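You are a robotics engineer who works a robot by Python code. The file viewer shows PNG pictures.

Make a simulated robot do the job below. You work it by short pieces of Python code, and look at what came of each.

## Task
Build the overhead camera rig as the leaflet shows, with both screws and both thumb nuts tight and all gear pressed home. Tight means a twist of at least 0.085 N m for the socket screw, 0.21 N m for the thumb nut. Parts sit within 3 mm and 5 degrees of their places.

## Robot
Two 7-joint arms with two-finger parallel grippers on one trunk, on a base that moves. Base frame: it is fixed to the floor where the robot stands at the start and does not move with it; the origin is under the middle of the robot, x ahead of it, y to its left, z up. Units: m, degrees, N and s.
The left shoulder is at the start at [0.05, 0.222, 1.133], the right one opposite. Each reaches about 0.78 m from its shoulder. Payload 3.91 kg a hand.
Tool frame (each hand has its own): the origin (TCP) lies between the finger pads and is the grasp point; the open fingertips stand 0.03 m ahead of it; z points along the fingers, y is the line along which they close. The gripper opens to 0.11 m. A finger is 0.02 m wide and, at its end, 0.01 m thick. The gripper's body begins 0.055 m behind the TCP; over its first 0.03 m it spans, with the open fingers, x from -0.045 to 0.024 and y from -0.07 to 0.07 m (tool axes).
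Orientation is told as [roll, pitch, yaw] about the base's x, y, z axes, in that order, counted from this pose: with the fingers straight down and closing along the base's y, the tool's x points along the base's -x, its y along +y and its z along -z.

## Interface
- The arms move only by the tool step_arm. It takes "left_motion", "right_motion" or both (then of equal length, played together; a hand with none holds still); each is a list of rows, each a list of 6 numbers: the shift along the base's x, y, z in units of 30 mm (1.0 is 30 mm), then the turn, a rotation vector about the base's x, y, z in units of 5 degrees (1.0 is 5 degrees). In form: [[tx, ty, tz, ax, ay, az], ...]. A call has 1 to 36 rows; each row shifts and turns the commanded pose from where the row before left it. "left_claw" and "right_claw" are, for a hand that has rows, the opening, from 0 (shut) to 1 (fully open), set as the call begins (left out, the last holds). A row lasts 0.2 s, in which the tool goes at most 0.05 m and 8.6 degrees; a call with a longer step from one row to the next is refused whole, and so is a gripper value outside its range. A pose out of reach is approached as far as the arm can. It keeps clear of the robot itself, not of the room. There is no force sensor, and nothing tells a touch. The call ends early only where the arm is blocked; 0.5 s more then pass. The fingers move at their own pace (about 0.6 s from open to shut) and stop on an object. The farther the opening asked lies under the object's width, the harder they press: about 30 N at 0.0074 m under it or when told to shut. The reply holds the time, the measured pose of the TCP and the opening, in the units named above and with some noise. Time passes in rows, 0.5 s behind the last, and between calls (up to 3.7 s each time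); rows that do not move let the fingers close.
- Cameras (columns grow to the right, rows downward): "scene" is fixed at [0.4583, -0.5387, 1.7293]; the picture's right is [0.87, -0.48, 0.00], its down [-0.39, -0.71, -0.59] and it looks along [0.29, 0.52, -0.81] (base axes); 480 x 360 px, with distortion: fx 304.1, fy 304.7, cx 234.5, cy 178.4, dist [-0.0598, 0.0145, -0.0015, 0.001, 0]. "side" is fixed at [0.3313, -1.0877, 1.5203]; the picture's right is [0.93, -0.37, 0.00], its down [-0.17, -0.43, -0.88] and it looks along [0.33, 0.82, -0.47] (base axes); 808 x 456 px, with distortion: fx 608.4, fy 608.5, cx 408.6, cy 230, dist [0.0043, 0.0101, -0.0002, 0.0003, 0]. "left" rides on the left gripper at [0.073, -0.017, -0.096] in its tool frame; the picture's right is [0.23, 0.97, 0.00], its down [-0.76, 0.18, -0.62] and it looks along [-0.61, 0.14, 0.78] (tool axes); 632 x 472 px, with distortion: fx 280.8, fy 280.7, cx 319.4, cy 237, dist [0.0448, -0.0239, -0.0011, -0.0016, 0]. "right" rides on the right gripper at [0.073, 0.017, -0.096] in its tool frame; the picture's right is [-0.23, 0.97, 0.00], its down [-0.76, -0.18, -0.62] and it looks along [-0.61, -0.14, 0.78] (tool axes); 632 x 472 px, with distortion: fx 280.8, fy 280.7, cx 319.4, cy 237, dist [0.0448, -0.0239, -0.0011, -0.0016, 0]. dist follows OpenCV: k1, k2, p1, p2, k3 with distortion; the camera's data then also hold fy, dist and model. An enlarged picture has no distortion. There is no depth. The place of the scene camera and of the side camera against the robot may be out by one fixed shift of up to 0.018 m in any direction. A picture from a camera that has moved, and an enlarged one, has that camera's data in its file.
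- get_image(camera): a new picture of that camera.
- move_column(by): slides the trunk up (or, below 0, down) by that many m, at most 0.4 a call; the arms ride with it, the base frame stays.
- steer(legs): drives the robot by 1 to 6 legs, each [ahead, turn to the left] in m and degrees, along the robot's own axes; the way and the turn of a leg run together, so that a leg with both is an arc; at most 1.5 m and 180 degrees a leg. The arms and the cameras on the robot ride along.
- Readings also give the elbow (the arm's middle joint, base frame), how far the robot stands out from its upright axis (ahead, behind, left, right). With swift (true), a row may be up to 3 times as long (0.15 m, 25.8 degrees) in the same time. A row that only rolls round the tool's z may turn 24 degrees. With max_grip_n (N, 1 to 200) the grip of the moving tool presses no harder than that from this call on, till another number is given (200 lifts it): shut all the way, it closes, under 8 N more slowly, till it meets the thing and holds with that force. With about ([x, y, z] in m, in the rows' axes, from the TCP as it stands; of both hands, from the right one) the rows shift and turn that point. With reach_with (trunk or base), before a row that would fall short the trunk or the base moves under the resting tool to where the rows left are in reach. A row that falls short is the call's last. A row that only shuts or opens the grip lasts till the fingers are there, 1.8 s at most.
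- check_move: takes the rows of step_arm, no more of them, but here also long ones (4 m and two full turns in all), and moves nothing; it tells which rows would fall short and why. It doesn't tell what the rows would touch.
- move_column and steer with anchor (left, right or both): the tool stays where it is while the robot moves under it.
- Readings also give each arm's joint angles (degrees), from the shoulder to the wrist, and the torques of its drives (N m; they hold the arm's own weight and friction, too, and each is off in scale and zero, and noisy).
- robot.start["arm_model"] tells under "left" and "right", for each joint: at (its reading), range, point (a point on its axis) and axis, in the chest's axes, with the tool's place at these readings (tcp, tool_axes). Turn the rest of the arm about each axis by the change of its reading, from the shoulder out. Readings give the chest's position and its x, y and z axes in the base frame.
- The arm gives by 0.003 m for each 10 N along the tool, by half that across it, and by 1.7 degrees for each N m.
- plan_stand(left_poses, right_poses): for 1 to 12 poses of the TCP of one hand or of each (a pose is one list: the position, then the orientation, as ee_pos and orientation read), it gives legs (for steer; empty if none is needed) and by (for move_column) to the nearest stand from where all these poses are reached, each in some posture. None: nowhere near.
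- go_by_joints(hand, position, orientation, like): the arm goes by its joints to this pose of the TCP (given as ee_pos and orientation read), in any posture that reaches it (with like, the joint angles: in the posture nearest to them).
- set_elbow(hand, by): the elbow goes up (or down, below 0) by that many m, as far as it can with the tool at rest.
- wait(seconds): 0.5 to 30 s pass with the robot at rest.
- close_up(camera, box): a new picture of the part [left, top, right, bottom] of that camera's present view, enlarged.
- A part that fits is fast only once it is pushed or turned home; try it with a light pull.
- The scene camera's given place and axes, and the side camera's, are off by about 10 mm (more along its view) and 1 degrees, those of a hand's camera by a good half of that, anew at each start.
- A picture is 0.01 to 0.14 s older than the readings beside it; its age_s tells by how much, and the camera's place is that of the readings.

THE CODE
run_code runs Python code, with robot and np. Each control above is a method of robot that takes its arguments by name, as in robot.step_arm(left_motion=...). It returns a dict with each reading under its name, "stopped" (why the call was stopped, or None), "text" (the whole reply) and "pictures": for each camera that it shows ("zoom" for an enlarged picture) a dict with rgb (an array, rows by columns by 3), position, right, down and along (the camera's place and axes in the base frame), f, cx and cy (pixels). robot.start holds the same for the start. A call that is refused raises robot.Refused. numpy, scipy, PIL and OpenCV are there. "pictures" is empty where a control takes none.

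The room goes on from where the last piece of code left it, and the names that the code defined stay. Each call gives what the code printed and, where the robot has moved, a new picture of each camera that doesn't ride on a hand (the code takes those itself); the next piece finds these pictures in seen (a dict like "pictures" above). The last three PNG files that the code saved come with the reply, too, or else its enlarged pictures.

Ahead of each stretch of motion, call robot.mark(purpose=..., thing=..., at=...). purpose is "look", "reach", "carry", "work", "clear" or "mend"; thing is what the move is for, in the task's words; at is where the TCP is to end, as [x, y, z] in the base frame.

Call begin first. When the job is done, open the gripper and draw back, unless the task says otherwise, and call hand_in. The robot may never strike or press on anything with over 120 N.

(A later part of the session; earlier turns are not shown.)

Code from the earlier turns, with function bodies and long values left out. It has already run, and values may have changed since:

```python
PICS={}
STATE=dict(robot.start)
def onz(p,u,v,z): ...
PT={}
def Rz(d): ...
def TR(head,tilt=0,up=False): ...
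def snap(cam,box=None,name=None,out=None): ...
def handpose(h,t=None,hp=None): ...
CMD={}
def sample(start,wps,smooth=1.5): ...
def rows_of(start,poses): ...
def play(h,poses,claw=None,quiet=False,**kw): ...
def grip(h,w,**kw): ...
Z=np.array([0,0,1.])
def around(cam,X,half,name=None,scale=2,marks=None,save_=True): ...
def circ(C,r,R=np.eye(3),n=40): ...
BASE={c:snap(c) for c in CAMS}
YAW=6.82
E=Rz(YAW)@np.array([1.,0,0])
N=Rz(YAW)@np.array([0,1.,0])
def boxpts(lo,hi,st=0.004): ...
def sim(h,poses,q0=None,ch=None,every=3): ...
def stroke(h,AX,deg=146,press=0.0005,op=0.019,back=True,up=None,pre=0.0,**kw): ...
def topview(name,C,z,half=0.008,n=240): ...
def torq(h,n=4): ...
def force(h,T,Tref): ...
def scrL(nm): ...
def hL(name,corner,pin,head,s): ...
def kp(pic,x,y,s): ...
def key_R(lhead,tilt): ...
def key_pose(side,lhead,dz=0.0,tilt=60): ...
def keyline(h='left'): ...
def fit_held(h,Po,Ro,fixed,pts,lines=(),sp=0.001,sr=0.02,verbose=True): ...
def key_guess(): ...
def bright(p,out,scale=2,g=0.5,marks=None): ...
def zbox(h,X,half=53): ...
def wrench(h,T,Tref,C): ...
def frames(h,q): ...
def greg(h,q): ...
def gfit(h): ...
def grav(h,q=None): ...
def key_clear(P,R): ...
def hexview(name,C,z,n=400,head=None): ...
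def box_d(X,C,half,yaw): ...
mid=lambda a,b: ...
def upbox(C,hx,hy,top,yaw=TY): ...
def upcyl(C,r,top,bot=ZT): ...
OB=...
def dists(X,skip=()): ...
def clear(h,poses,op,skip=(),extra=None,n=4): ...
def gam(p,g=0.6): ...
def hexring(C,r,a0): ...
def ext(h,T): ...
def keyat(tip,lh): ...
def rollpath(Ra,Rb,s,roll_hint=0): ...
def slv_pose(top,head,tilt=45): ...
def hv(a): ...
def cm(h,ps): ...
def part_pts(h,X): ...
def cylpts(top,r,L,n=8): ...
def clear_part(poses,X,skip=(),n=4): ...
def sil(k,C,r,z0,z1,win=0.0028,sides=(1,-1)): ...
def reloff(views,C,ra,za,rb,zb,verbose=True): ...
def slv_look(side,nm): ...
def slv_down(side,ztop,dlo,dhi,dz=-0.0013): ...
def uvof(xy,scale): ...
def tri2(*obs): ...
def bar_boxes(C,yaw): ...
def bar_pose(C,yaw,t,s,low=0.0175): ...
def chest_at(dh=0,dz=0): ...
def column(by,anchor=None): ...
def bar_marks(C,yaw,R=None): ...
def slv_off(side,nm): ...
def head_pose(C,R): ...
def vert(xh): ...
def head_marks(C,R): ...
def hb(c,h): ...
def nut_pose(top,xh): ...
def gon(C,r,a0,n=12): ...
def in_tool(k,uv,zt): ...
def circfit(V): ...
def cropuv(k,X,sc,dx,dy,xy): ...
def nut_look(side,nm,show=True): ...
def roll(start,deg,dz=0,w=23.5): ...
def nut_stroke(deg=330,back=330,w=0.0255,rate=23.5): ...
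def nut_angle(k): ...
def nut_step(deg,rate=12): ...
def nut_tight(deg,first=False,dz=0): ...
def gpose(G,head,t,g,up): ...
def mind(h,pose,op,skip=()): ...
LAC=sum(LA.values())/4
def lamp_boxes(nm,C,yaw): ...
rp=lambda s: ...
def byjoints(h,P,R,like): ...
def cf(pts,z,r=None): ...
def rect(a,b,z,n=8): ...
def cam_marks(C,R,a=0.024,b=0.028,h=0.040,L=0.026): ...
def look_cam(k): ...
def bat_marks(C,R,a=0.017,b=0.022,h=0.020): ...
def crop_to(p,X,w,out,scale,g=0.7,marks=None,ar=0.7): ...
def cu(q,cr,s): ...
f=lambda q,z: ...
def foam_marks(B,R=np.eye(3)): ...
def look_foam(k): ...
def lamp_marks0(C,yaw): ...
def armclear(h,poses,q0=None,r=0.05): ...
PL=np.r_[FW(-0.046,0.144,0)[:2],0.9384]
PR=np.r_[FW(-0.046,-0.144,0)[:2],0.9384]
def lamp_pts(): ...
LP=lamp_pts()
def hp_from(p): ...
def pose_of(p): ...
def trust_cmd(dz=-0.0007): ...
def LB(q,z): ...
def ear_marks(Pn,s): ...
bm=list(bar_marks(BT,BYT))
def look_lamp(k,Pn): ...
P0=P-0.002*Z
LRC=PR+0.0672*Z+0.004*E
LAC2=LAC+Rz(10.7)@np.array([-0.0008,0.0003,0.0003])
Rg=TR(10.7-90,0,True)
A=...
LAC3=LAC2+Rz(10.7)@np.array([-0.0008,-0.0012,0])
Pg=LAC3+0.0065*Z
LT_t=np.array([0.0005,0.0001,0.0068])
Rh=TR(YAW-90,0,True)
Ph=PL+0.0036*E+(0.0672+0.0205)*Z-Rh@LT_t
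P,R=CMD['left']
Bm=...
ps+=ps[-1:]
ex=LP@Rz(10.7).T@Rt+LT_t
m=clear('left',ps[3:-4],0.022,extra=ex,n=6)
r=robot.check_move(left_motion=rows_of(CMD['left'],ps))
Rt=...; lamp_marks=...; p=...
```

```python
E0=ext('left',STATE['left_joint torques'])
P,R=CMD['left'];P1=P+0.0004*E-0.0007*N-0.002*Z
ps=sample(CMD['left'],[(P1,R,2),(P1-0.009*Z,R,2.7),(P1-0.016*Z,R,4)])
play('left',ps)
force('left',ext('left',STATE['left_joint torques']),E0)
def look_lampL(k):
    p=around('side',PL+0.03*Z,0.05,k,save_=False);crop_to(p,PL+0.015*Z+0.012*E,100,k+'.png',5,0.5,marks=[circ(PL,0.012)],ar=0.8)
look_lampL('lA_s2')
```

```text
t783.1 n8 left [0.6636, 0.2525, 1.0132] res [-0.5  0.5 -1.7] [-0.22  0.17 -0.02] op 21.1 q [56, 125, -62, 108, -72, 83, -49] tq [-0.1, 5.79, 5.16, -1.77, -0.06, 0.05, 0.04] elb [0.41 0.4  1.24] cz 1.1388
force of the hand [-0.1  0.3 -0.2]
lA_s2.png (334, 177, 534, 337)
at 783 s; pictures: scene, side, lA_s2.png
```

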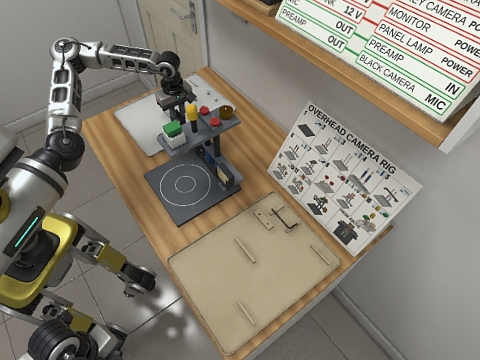

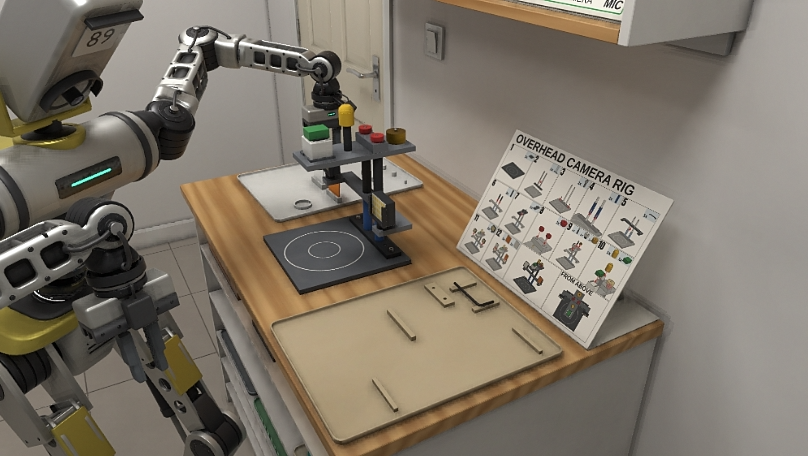

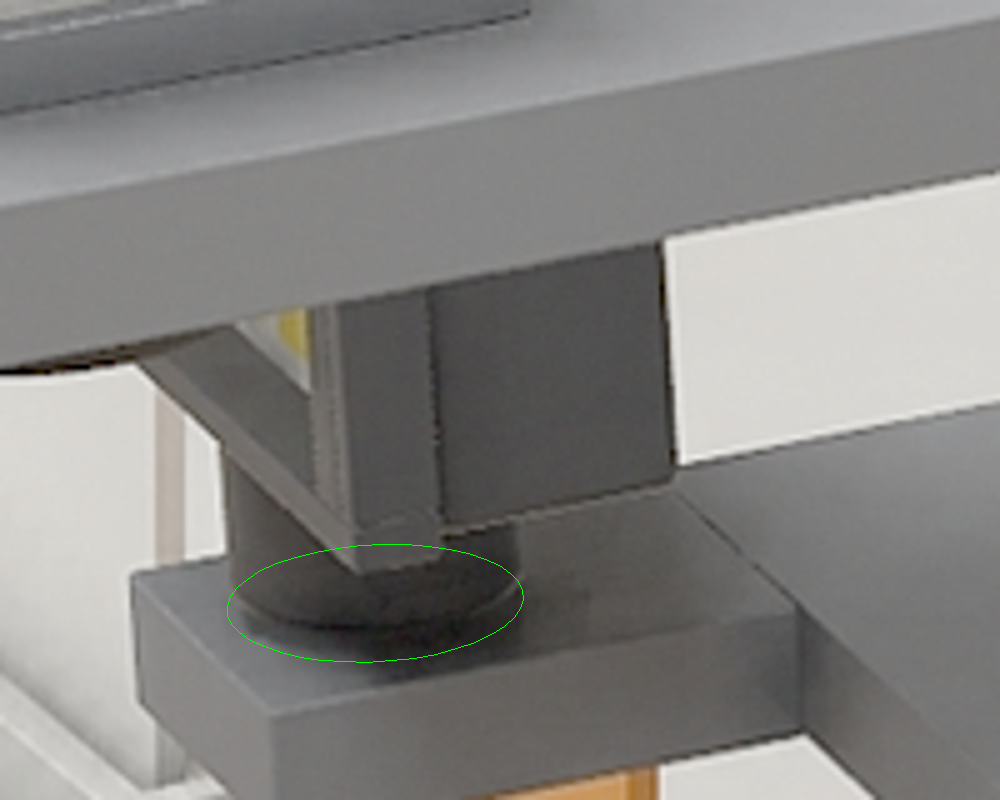

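```python
P,R=CMD['left']
robot.mark(purpose="work", thing="second lamp", at=[float(x) for x in P-0.0033*Z])
play('left',[(P-d*Z,R) for d in (0.0025,0.005,0.0075,0.010)])
F=force('left',ext('left',STATE['left_joint torques']),E0)
look_lampL('lA_s3')
P,R=CMD['left']
if F[2]<-9:
    play('left',[(P+d*Z,R) for d in (0.004,0.007,0.009)])
    force('left',ext('left',STATE['left_joint torques']),E0)
    look_lampL('lA_s4')
```

```text
t784.1 n4 left [0.6634, 0.2514, 1.0129] res [-0.7 -0.6  8. ] [-0.2  -0.02  0.18] op 21.1 q [56, 124, -62, 108, -73, 82, -49] tq [-1.98, 3.42, 0.79, -0.11, -0.03, -0.26, 0.02] elb [0.42 0.4  1.23] cz 1.1398
force of the hand [  0.6  -0.4 -15.6]
lA_s3.png (334, 177, 534, 337)
t784.9 n3 left [0.6637, 0.2515, 1.0131] res [-0.4 -0.5 -0.8] [-0.11  0.09  0.08] op 21.1 q [56, 125, -62, 108, -72, 82, -49] tq [-0.07, 7.39, 5.3, -1.28, 0.02, 0.55, 0.02] elb [0.42 0.4  1.23] cz 1.1394
force of the hand [-2.8  1.3  2.6]
lA_s4.png (334, 177, 534, 337)
at 785 s; pictures: scene, side, lA_s3.png, lA_s4.png
```

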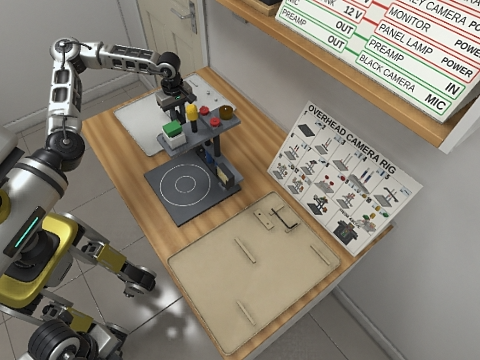

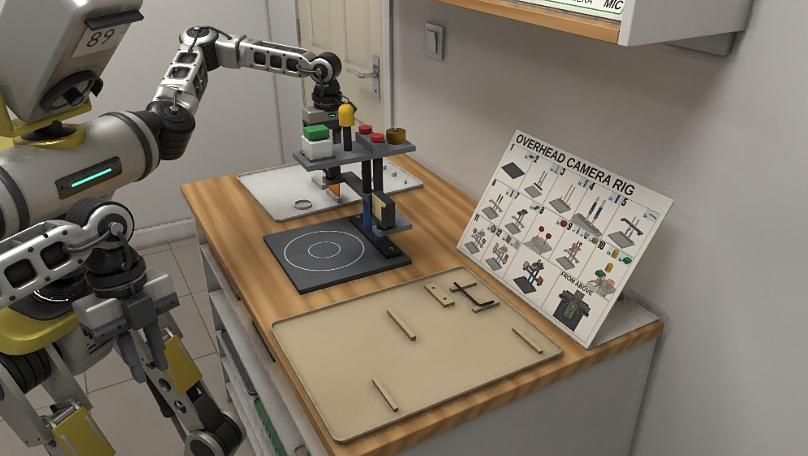

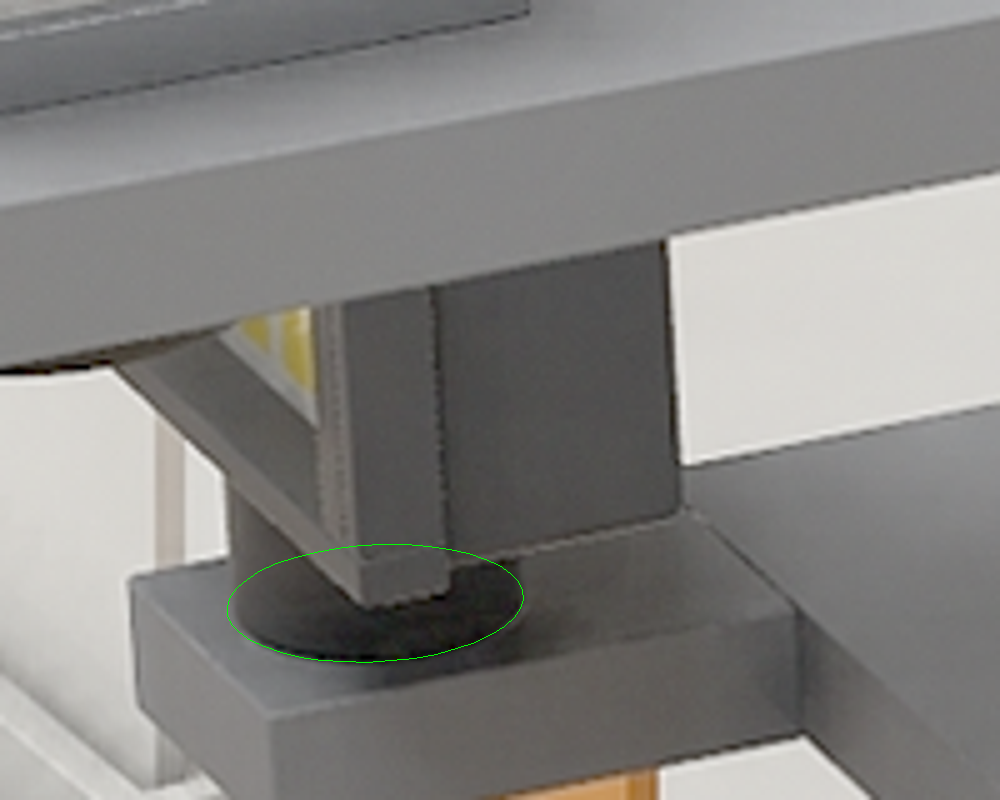

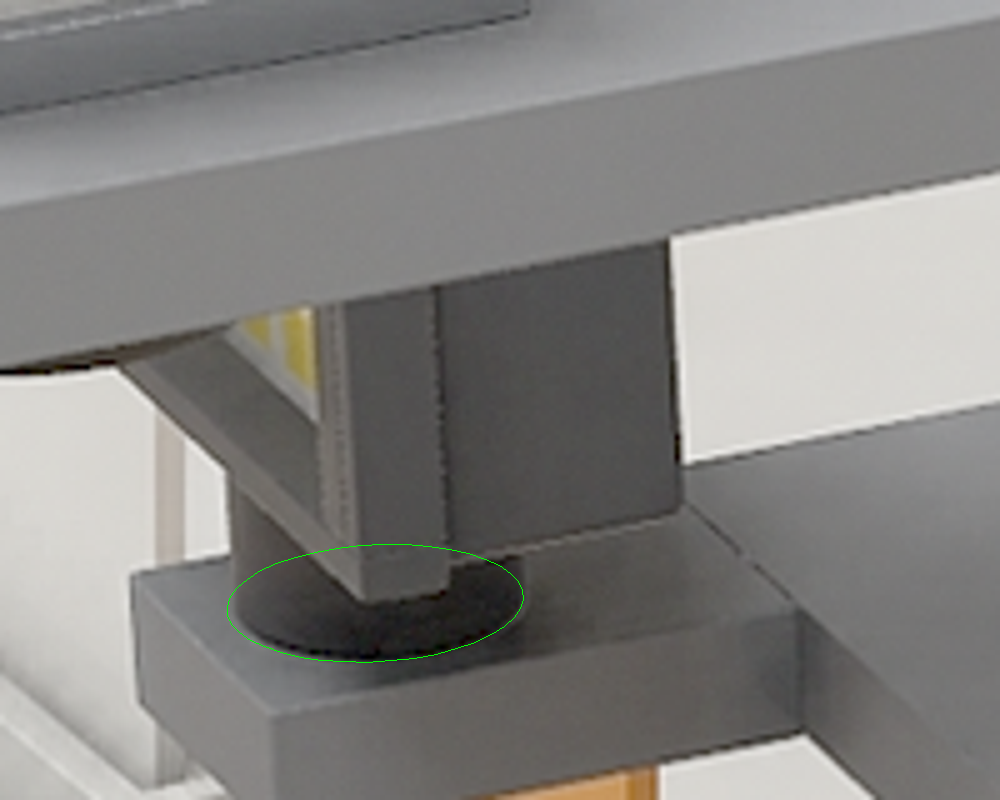

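```python
P,R=CMD['left'];CMD_LL=(P-0.002*Z,R.copy());LT_L=LT_t.copy()
LLC=PL+0.0672*Z+0.0042*E;OB.update(lamp_boxes('lampL',LLC,YAW))
print({k:np.round(PT[k],4).tolist() for k in PT if k[:3] in('of_','wf_')})
FIL={}
for nm,k,pts,low in [('orange','of_l1',[(863,281),(893,289),(592,820),(567,812)],[(726,90),(502,566)]),('white','wf_l1',[(871,294),(901,302),(604,840),(577,834)],[(735,117),(512,594)])]:
    for z in (0.890,0.892,0.894):
        X=np.array([onz(PICS[k],*uvof(q,2),z) for q in pts]);d=(X[3]-X[0]+X[2]-X[1])/2
        print(nm,z,np.round(X.mean(0),4),'w %.1f t %.1f yaw %.2f'%(np.linalg.norm(d)*1000,np.linalg.norm(X[1]-X[0])*1000,np.degrees(np.arctan2(d[1],d[0]))-90))
    X=np.array([onz(PICS[k],*uvof(q,2),0.8385) for q in low]);print('  low',np.round(X.mean(0),4),np.linalg.norm(X[1]-X[0])*1000)
Xo,e=tri2(('of_l1',(893,289),2),('lamp_c',(632,768),3));print(Xo,e)
Xo,e=tri2(('of_l1',(592,820),2),('lamp_c',(482,619),3));print(Xo,e)
Xo,e=tri2(('wf_l1',(901,302),2),('lamp_c',(395,530),3));print(Xo,e)
Xo,e=tri2(('wf_l1',(604,840),2),('lamp_c',(256,391),3));print(Xo,e)
```

```text
{'of_L': [0.6954, 0.4056, 0.892], 'of_R': [0.7058, 0.3446, 0.8925], 'wf_L': [0.678, 0.5039, 0.8923], 'wf_R': [0.6887, 0.4428, 0.8922]}
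orange 0.89 [0.6969 0.3767 0.89  ] w 64.1 t 3.0 yaw 10.43
orange 0.892 [0.6982 0.3759 0.892 ] w 63.2 t 3.0 yaw 10.43
orange 0.894 [0.6996 0.3751 0.894 ] w 62.4 t 2.9 yaw 10.43
  low [0.6955 0.3756 0.8385] 64.37893923502571
white 0.89 [0.6808 0.4726 0.89  ] w 63.4 t 3.0 yaw 10.52
white 0.892 [0.6821 0.4719 0.892 ] w 62.6 t 2.9 yaw 10.52
white 0.894 [0.6834 0.4711 0.894 ] w 61.8 t 2.9 yaw 10.52
  low [0.6789 0.4723 0.8385] 63.54089241605358
[0.7042 0.3436 0.8933] 0.000947010170501367
[0.6933 0.4045 0.894 ] 0.0011277345113856222
[0.6873 0.4407 0.8937] 0.00017155248701739782
[0.6763 0.5012 0.8943] 0.00016740916534609945
at 785 s; pictures: none, as the robot has not moved
```

```python
WF=np.array([0.6833,0.4712,0.894]);OF=np.array([0.6998,0.3746,0.894]);FY=10.5
def fil_marks(C,R):
    m=[rect(0.0015,0.031,0),rect(0.0015,0.031,-0.070)]+[np.array([(sx*.0015,sy*.031,0),(sx*.0015,sy*.031,-.07)]) for sx in(1,-1) for sy in(1,-1)]
    return [x@R.T+C for x in m]
OB['white']=upbox(WF,0.0025,0.031,0.894,FY);OB['orange']=upbox(OF,0.0025,0.031,0.894,FY)
P,R=CMD['left'];P0=P-0.002*Z
Rg=TR(FY-90,0,True);Pg=WF+0.015*Z
A=[(P0+0.04*Z,R,18),(P0+np.array([0.004,0.06,0.055]),R,35),(Pg+np.array([-0.003,-0.03,0.10]),Rg,42),(Pg+0.04*Z,Rg,30)]
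ps=sample((P0,R),A);ps+=ps[-1:]
sim('left',ps,every=5);m=clear('left',ps[3:],0.034,n=6)
r=robot.check_move(left_motion=rows_of(CMD['left'],ps));print(r['text'],len(ps))
if m>0.010 and 'every row is in reach' in r['text']:
    robot.mark(purpose="clear", thing="second lamp", at=[float(x) for x in P0+0.04*Z])
    play('left',[(P0,R)],0.034)
    robot.mark(purpose="reach", thing="white filter", at=[float(x) for x in Pg])
    play('left',ps)
    trust_cmd();BASE['left']=snap('left',name='wf_p')
    p=around('left',WF-0.015*Z,0.075,'wf_l2',save_=False);bright(p,'wf_l2.png',2,1.3,fil_marks(WF,Rz(FY)))
    p=around('scene',LLC-0.02*Z,0.04,'lL_c',save_=False);bright(p,'lL_c.png',2.5,0.55,lamp_marks(LLC,Rz(YAW)))
```

```text
0 [ 55. 125. -61. 108. -72.  83. -49.] err 0.0 elb [0.42 0.4  1.24] wr [0.66 0.25 1.21]
5 [ 59. 130. -64.  95. -71.  90. -66.] err 0.0 elb [0.39 0.41 1.24] wr [0.67 0.34 1.24]
10 [ 67. 125. -88.  72. -73.  78. -87.] err 0.0 elb [0.4  0.41 1.2 ] wr [0.68 0.47 1.15]
12 [ 68. 124. -90.  71. -72.  77. -88.] err 0.0 elb [0.41 0.41 1.2 ] wr [0.68 0.47 1.14]
clear: lampL 22.6@0, lampLr 28.5@0, white 28.9@8, foam 50.9@0, mic 61.6@0, orange 63.2@8
every row is in reach 13
t785.6 n1 left [0.6638, 0.2536, 1.0122] res [-0.3  1.6  0.3] [-0.11  0.09  0.18] op 34.2 q [56, 125, -63, 108, -73, 82, -49] tq [0.54, 5.97, 4.97, -1.49, 0.03, 0.01, -0.02] elb [0.41 0.4  1.24] cz 1.1396
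t788.6 n13 left [0.6838, 0.471, 0.9488] res [ 0.5 -0.2 -0.2] [0.2  0.04 0.1 ] op 34.2 q [67, 124, -89, 71, -71, 77, -88] tq [-3.2, 5.29, 4.71, -1.72, -0.02, 0.02, -0.02] elb [0.41 0.41 1.2 ] cz 1.138
at 789 s; pictures: scene, side, wf_l2.png, lL_c.png
```

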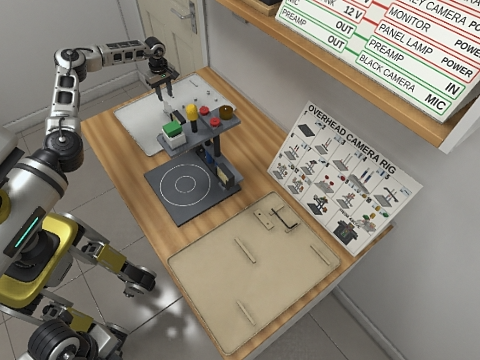

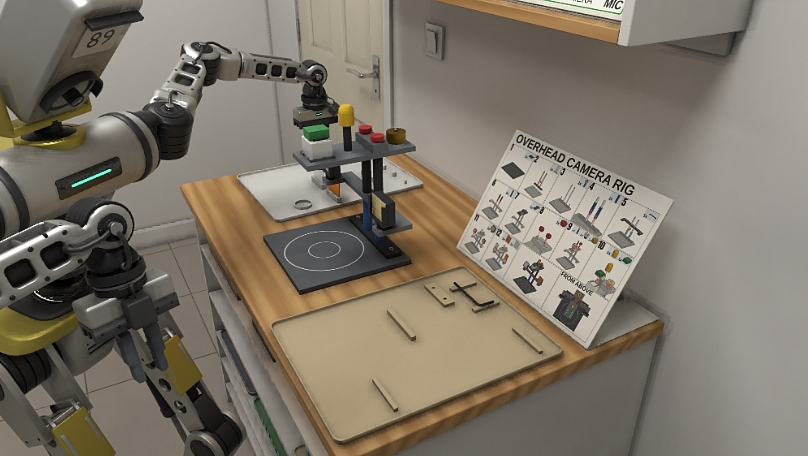

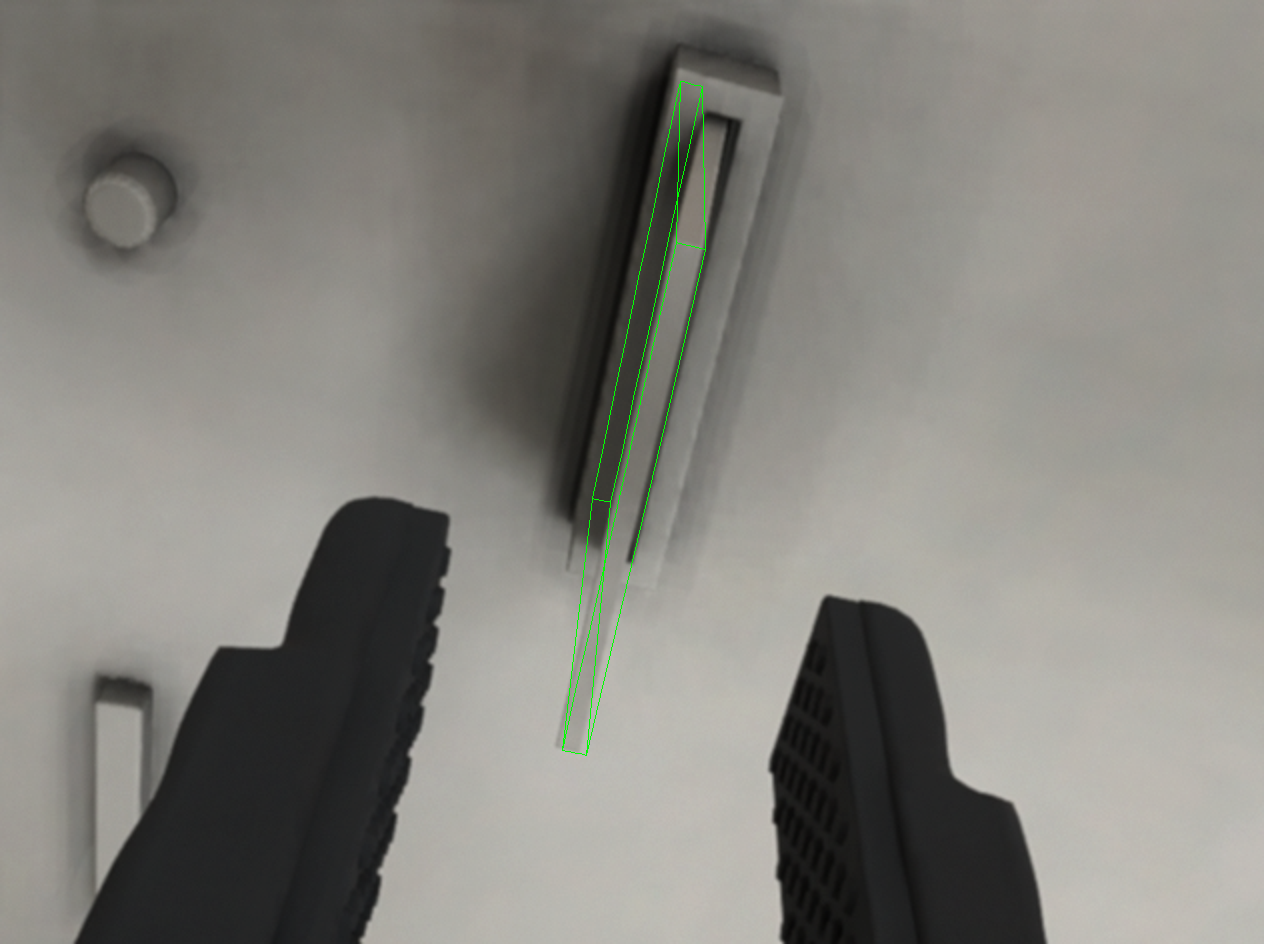

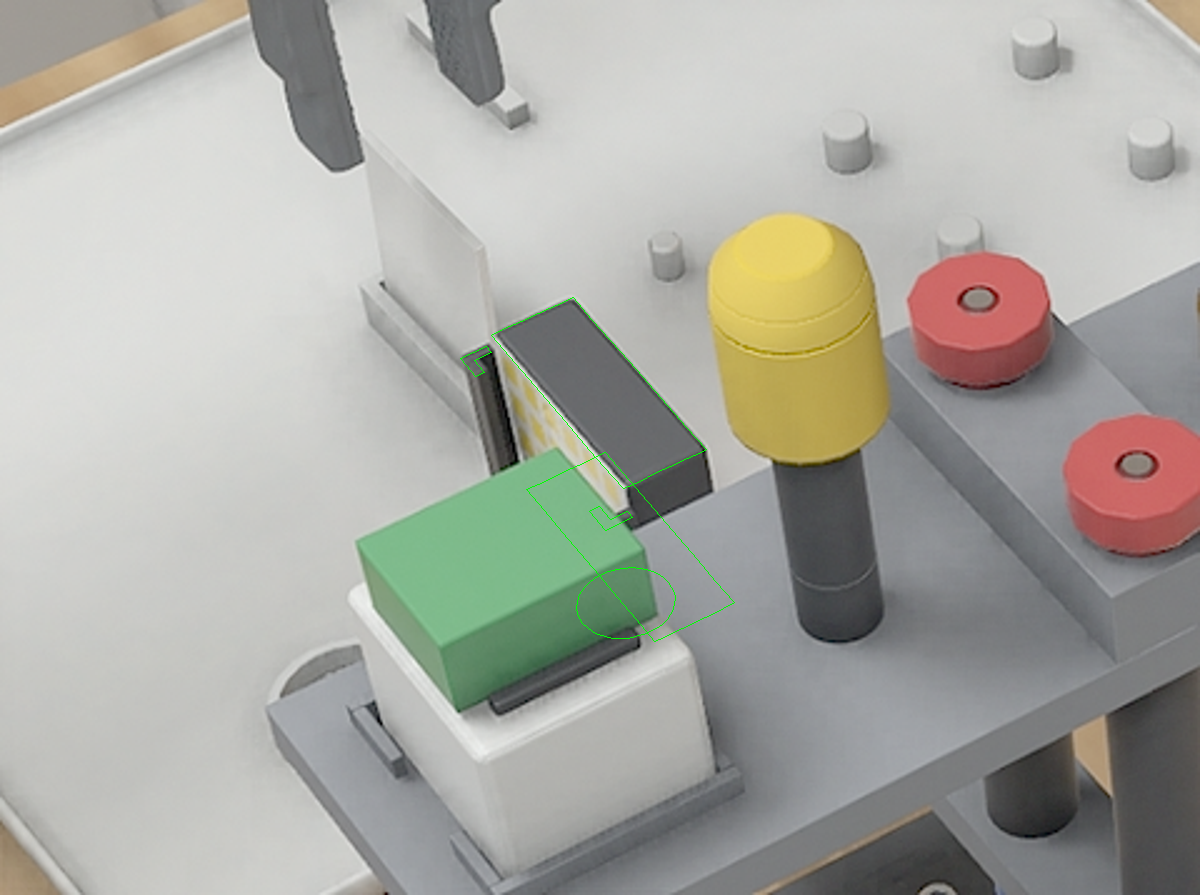

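```python
p=PICS['wf_l2']
sl=np.array([onz(p,*uvof(q,2),0.8385) for q in [(706,114),(741,120)]]);print((sl-WF)@Rz(FY)*1000)
WF2=WF+Rz(FY)@np.array([((sl-WF)@Rz(FY))[:,0].mean(),-0.0002,0]);Pg=WF2+0.0155*Z
play('left',sample(CMD['left'],[(Pg+0.015*Z,Rg,15),(Pg,Rg,8)]),0.02)
grip('left',0.0,max_grip_n=200)
trust_cmd();BASE['left']=snap('left')
p=around('left',WF2-0.02*Z,0.075,'wf_l3',save_=False);bright(p,'wf_l3.png',2,1.2,fil_marks(WF2,Rz(FY)))
p=around('scene',WF2-0.03*Z,0.04,'wf_c3',save_=False);bright(p,'wf_c3.png',2.5,1.5,fil_marks(WF2,Rz(FY)))
```

```text
[[ -1.9242 -30.9681 -55.5   ]
 [ -6.4147 -31.3186 -55.5   ]]
t790.3 n6 left [0.6798, 0.4719, 0.9084] res [ 0.6  1.7 -1.1] [0.2  0.04 0.1 ] op 20.2 q [72, 123, -98, 71, -73, 72, -87] tq [-2.3, 3.81, 4.35, -1.3, 0.03, -0.1, 0.04] elb [0.41 0.41 1.18] cz 1.14
t790.8 n1 left [0.6798, 0.4717, 0.9083] res [ 0.6  1.5 -1.2] [0.2  0.04 0.1 ] op 1.9 q [72, 123, -98, 71, -73, 72, -87] tq [-2.78, 4.14, 4.52, -1.61, 0.0, -0.02, 0.0] elb [0.41 0.41 1.18] cz 1.14
at 791 s; pictures: scene, side, wf_l3.png, wf_c3.png
```

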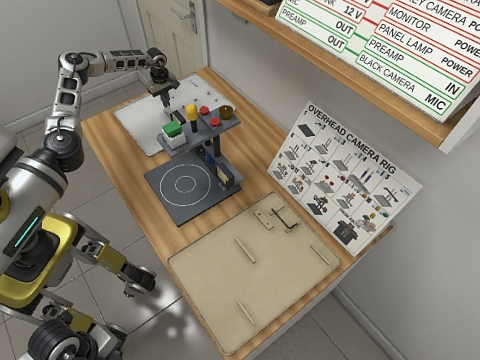

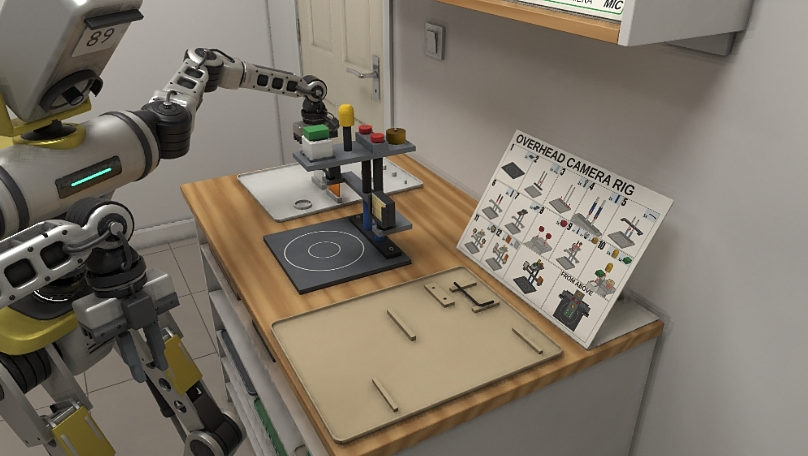

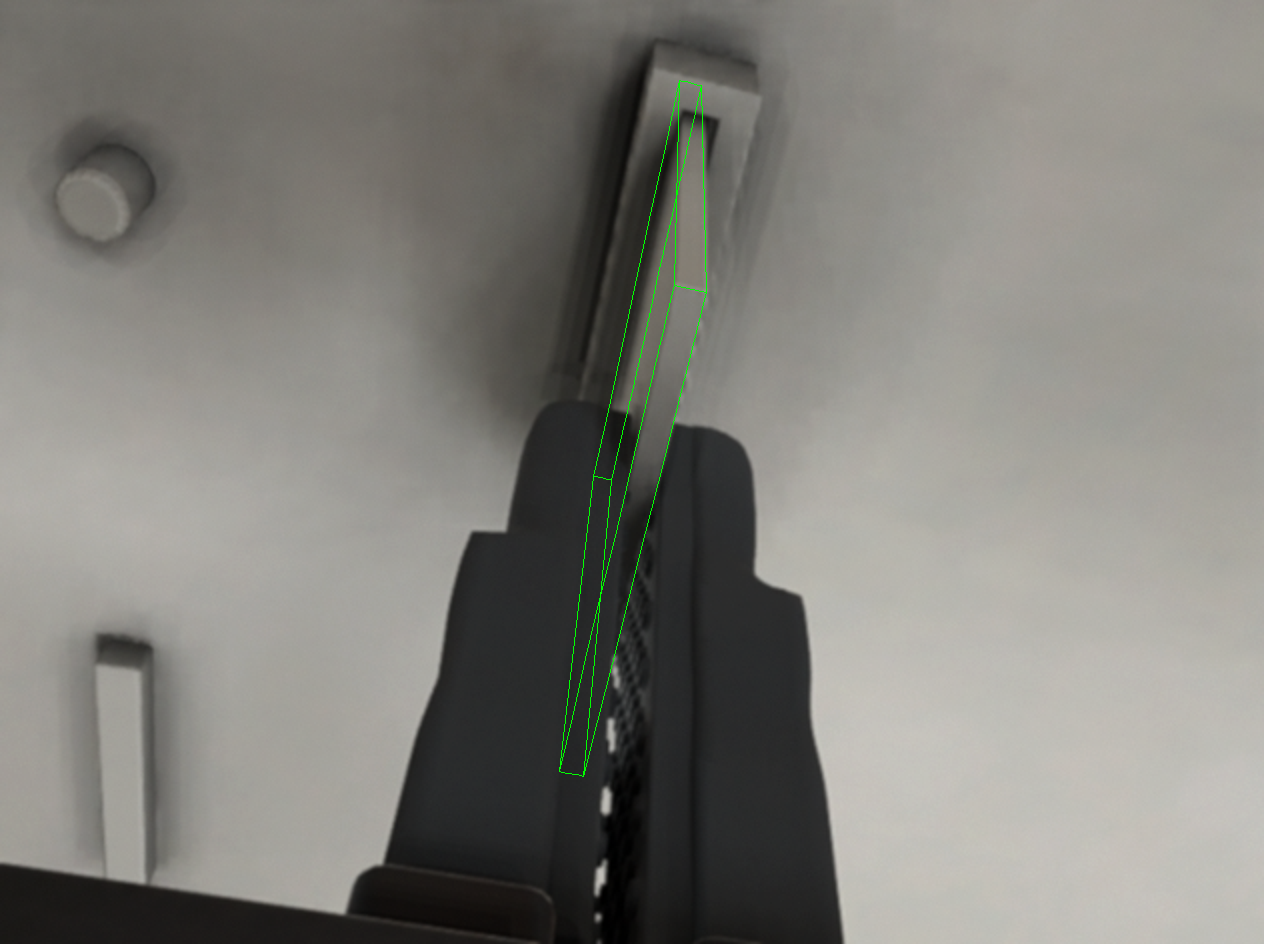

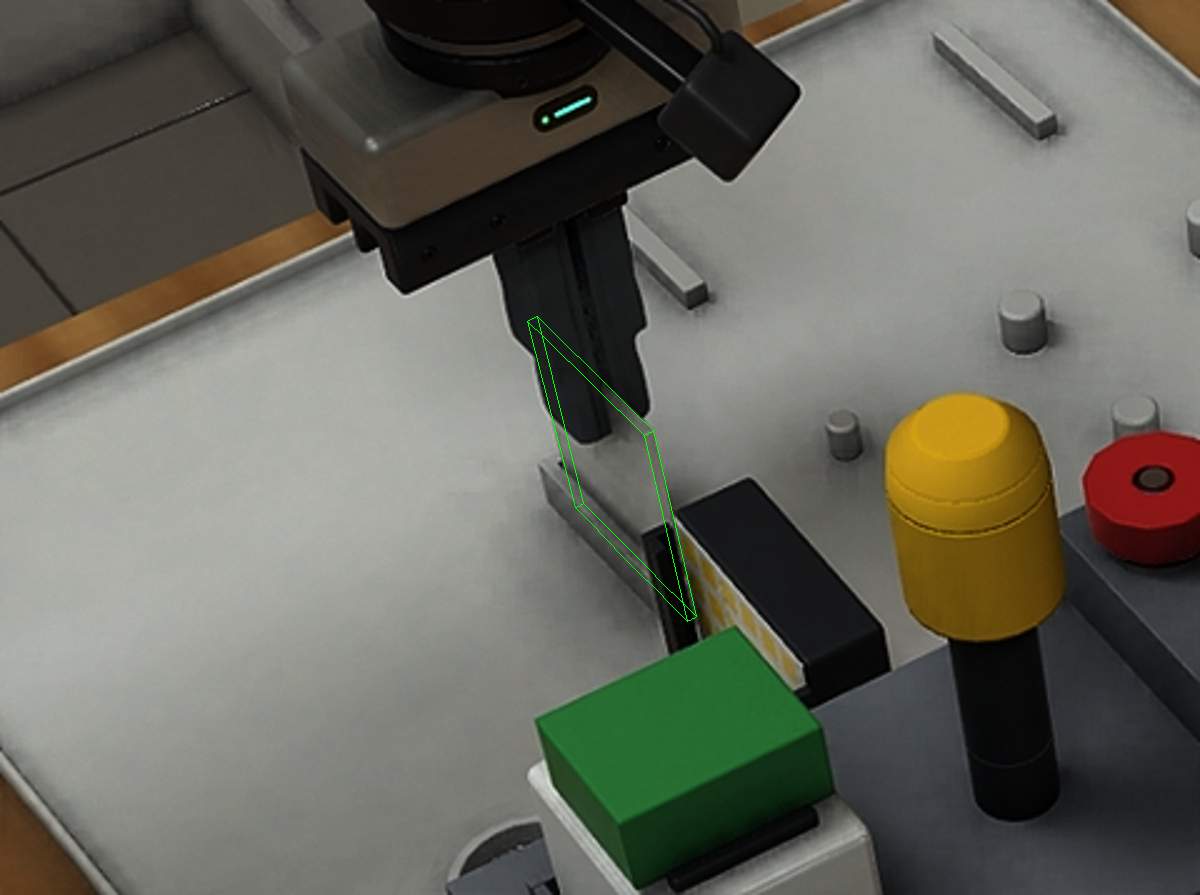

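```python
Pt,Rt=handpose('left');FT_t=(WF2-Pt)@Rt;print(FT_t*1000)
OB.pop('white')
Rh=CMD_LL[1];Ph=CMD_LL[0]+Rh@LT_L-0.0137*E+0.0745*Z-Rh@FT_t;print(Ph,(Ph-LLC)@Rz(YAW))
P,R=CMD['left']
Bm=[(P+0.022*Z,R,10),(P+np.array([-0.002,-0.008,0.11]),R,35),(np.array([0.665,0.37,1.11]),Rh,42),(Ph+np.array([0.0,0.02,0.025]),Rh,38),(Ph+0.012*Z,Rh,18),(Ph,Rh,7)]
ps=sample(CMD['left'],Bm);ps+=ps[-1:]
FP=boxpts((-.0015,-.031,-.07),(.0015,.031,0),0.004)
sim('left',ps,every=5);ex=FP@Rz(FY).T@Rt+FT_t
m=clear('left',ps[4:-4],0.003,extra=ex,n=6);clear('left',[(Ph-0.056*Z,Rh)],0.02,n=6)
r=robot.check_move(left_motion=rows_of(CMD['left'],ps));print(r['text'],len(ps))
if m>0.010 and 'every row is in reach' in r['text']:
    robot.mark(purpose="carry", thing="white filter", at=[float(x) for x in Ph-0.052*Z])
    play('left',ps)
    trust_cmd();BASE['left']=snap('left')
    Pt,Rt=handpose('left');Fw=Pt+Rt@FT_t
    mk=fil_marks(Fw,Rz(YAW))+lamp_marks(LLC,Rz(YAW))[3:]
    p=around('left',LLC-0.0137*E,0.05,'wf_hl',save_=False);bright(p,'wf_hl.png',2,0.6)
    p=around('scene',LLC+0.02*Z,0.04,'wf_hc',save_=False);crc=crop_to(p,LLC-0.0137*E+0.01*Z,70,'wf_hc.png',8,0.7,ar=0.9)
    p=around('side',LLC+0.02*Z,0.05,'wf_hs',save_=False);bright(p,'wf_hs.png',2,0.7,mk)
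```

```text
[ 0.   0.  14.8]
[0.6505 0.2499 1.0944] [-0.0139 -0.0007  0.0888]
0 [ 71. 123. -97.  72. -73.  72. -87.] err 0.0 elb [0.41 0.41 1.18] wr [0.68 0.47 1.1 ]
5 [ 63. 128. -76.  75. -72.  87. -85.] err 0.0 elb [0.39 0.41 1.22] wr [0.68 0.45 1.21]
10 [ 53. 132. -50.  97. -65.  97. -61.] err 0.0 elb [0.39 0.4  1.26] wr [0.66 0.3  1.31]
15 [ 51. 129. -48. 106. -65.  93. -50.] err 0.0 elb [0.4  0.39 1.26] wr [0.65 0.25 1.28]
16 [ 51. 129. -48. 106. -65.  93. -50.] err 0.0 elb [0.4  0.39 1.26] wr [0.65 0.25 1.28]
clear: lampL 19.7@8, lampLr 25.7@8, orange 33.5@0, foam 59.1@8, whold 69.6@0, pinN 71.9@8
clear: lampL 2.8@0, lampLr 9.8@0, foam 20.0@0, mic 27.3@0, nutL 37.4@0, rodL 45.3@0
every row is in reach 17
t794.3 n17 left [0.6507, 0.2503, 1.0947] res [0.2 0.4 0.3] [ 0.21 -0.08  0.18] op 1.9 q [50, 130, -47, 106, -64, 92, -50] tq [0.15, 6.13, 4.65, -2.02, -0.03, -0.04, 0.01] elb [0.4  0.39 1.26] cz 1.1373
wf_hc.png (151, 137, 291, 263)
at 794 s; pictures: scene, side, wf_hl.png, wf_hc.png, wf_hs.png
```

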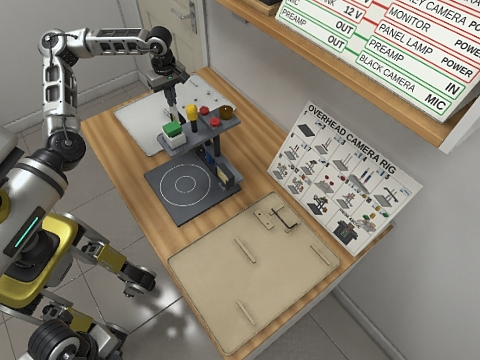

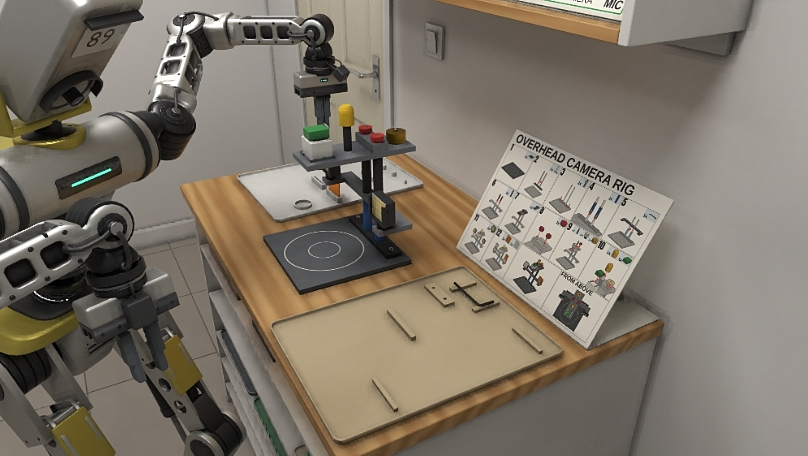

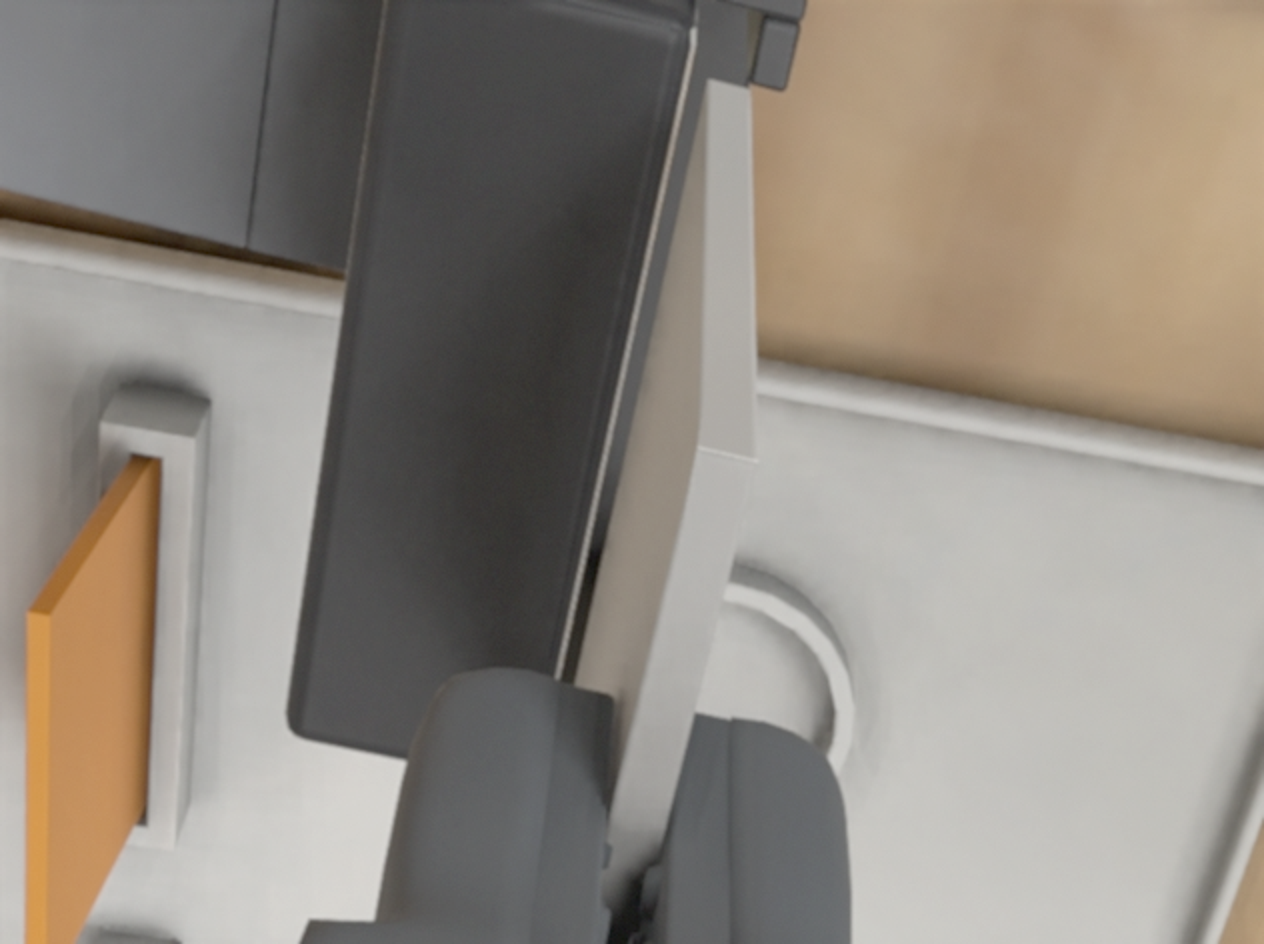

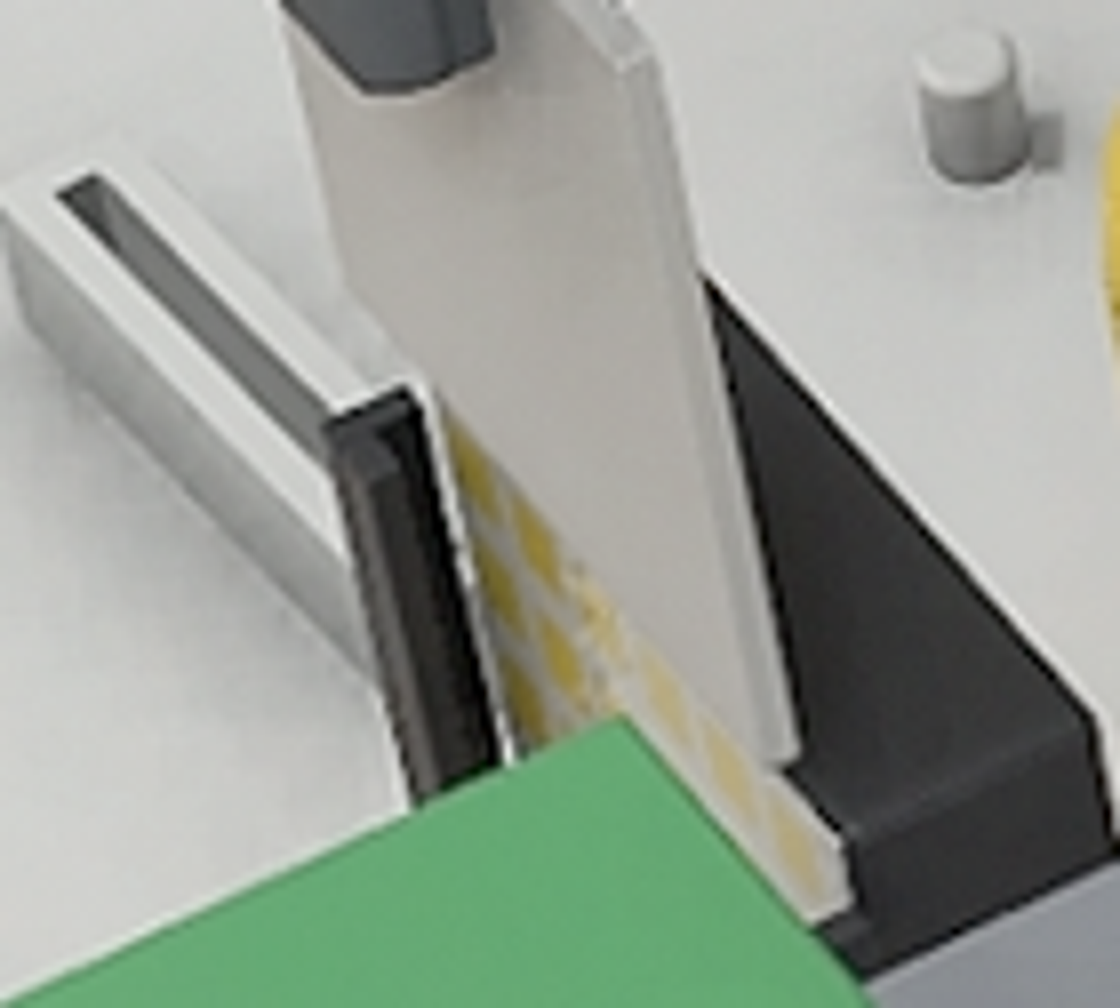

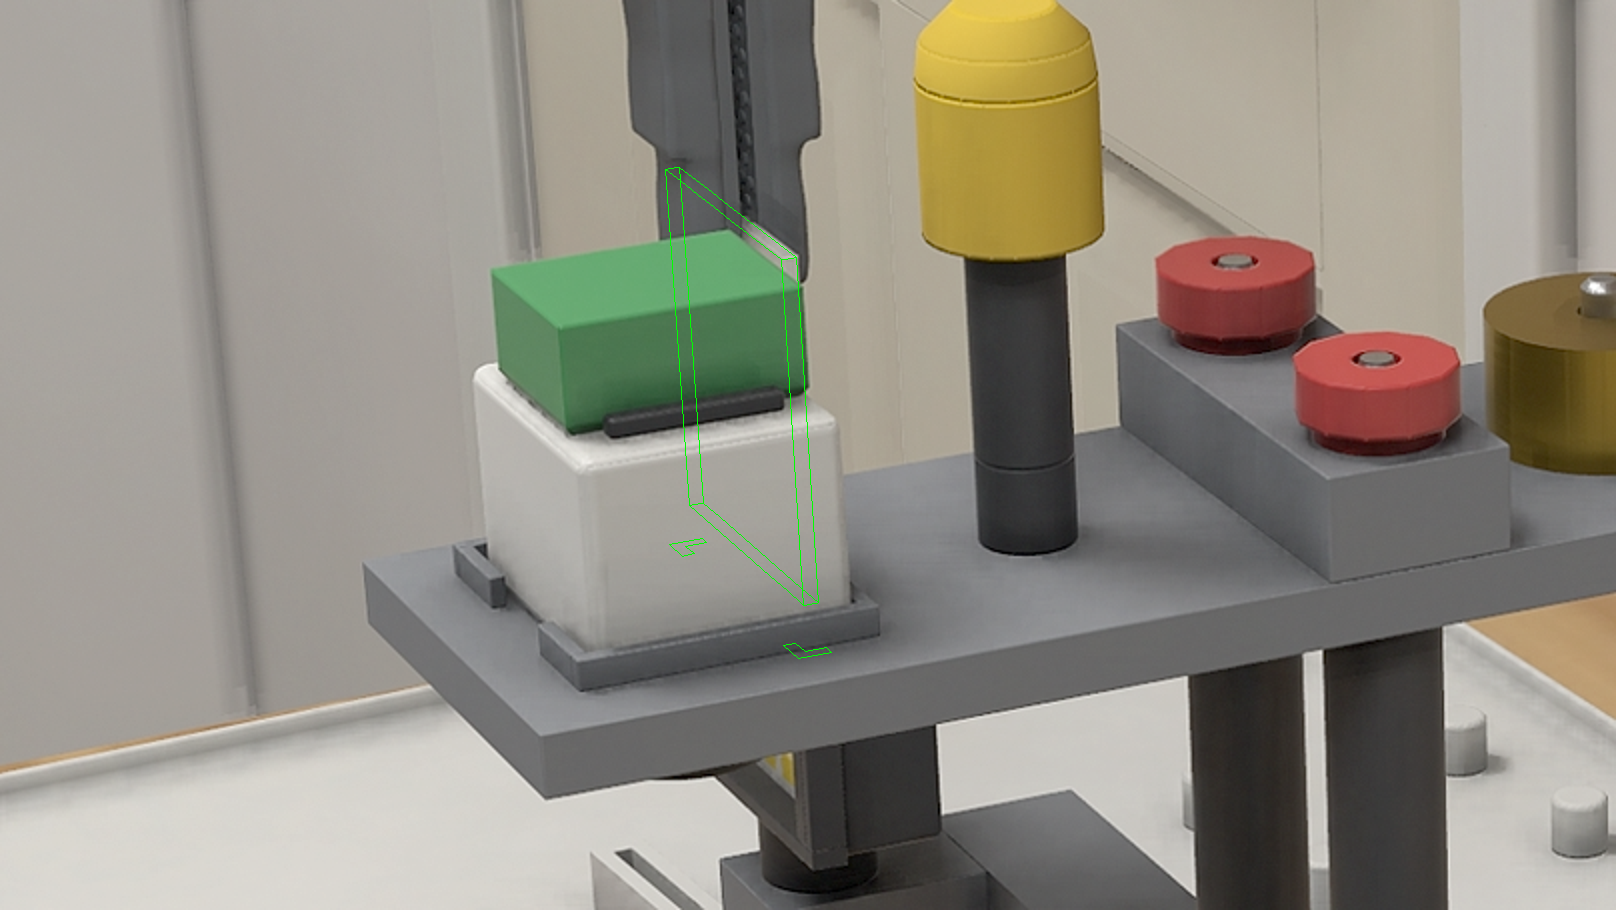

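```python
p=around('left',LLC-0.0137*E-0.028*N,0.02,'wf_hz',save_=False);bright(p,'wf_hz.png',2,0.6,fil_marks(Fw,Rz(YAW))[1:2]+lamp_marks(LLC,Rz(YAW))[3:]+lamp_marks(LLC,Rz(YAW))[:1])
print((Fw-LLC)@Rz(YAW)*1000)
p=PICS['wf_hl'];f=lambda q,z:np.round((onz(p,*uvof(q,2),LLC[2]+z)-LLC)@Rz(YAW)*1000,2)
print('filter bottom',f((708,80),0.0045),f((750,87),0.0045),f((574,682),0.0045),'top',f((698,447),0.0745),f((757,461),0.0745))
print('LED edge',f((696,32),-0.0005),f((560,678),-0.0005),'rear',f((386,10),-0.001),f((288,715),-0.001),'far end',f((405,759),-0.001))
print('lip',f((765,17),-0.006),f((752,83),-0.006),f((785,91),-0.006),f((800,23),-0.006))
```

```text
[-13.9  -0.7  73.3]
filter bottom [-12.88 -30.6    4.5 ] [-15.83 -30.83   4.5 ] [-12.7   16.94   4.5 ] top [-12.45 -32.27  74.5 ] [-15.32 -32.25  74.5 ]
LED edge [-11.59 -32.26  -0.5 ] [-11.75  19.41  -0.5 ] rear [ 10.   -28.47  -1.  ] [ 9.92 28.36 -1.  ] far end [-0.32 30.22 -1.  ]
lip [-16.48 -33.12  -6.  ] [-16.63 -28.5   -6.  ] [-19.13 -28.52  -6.  ] [-19.05 -33.32  -6.  ]
at 794 s; pictures: wf_hz.png
```

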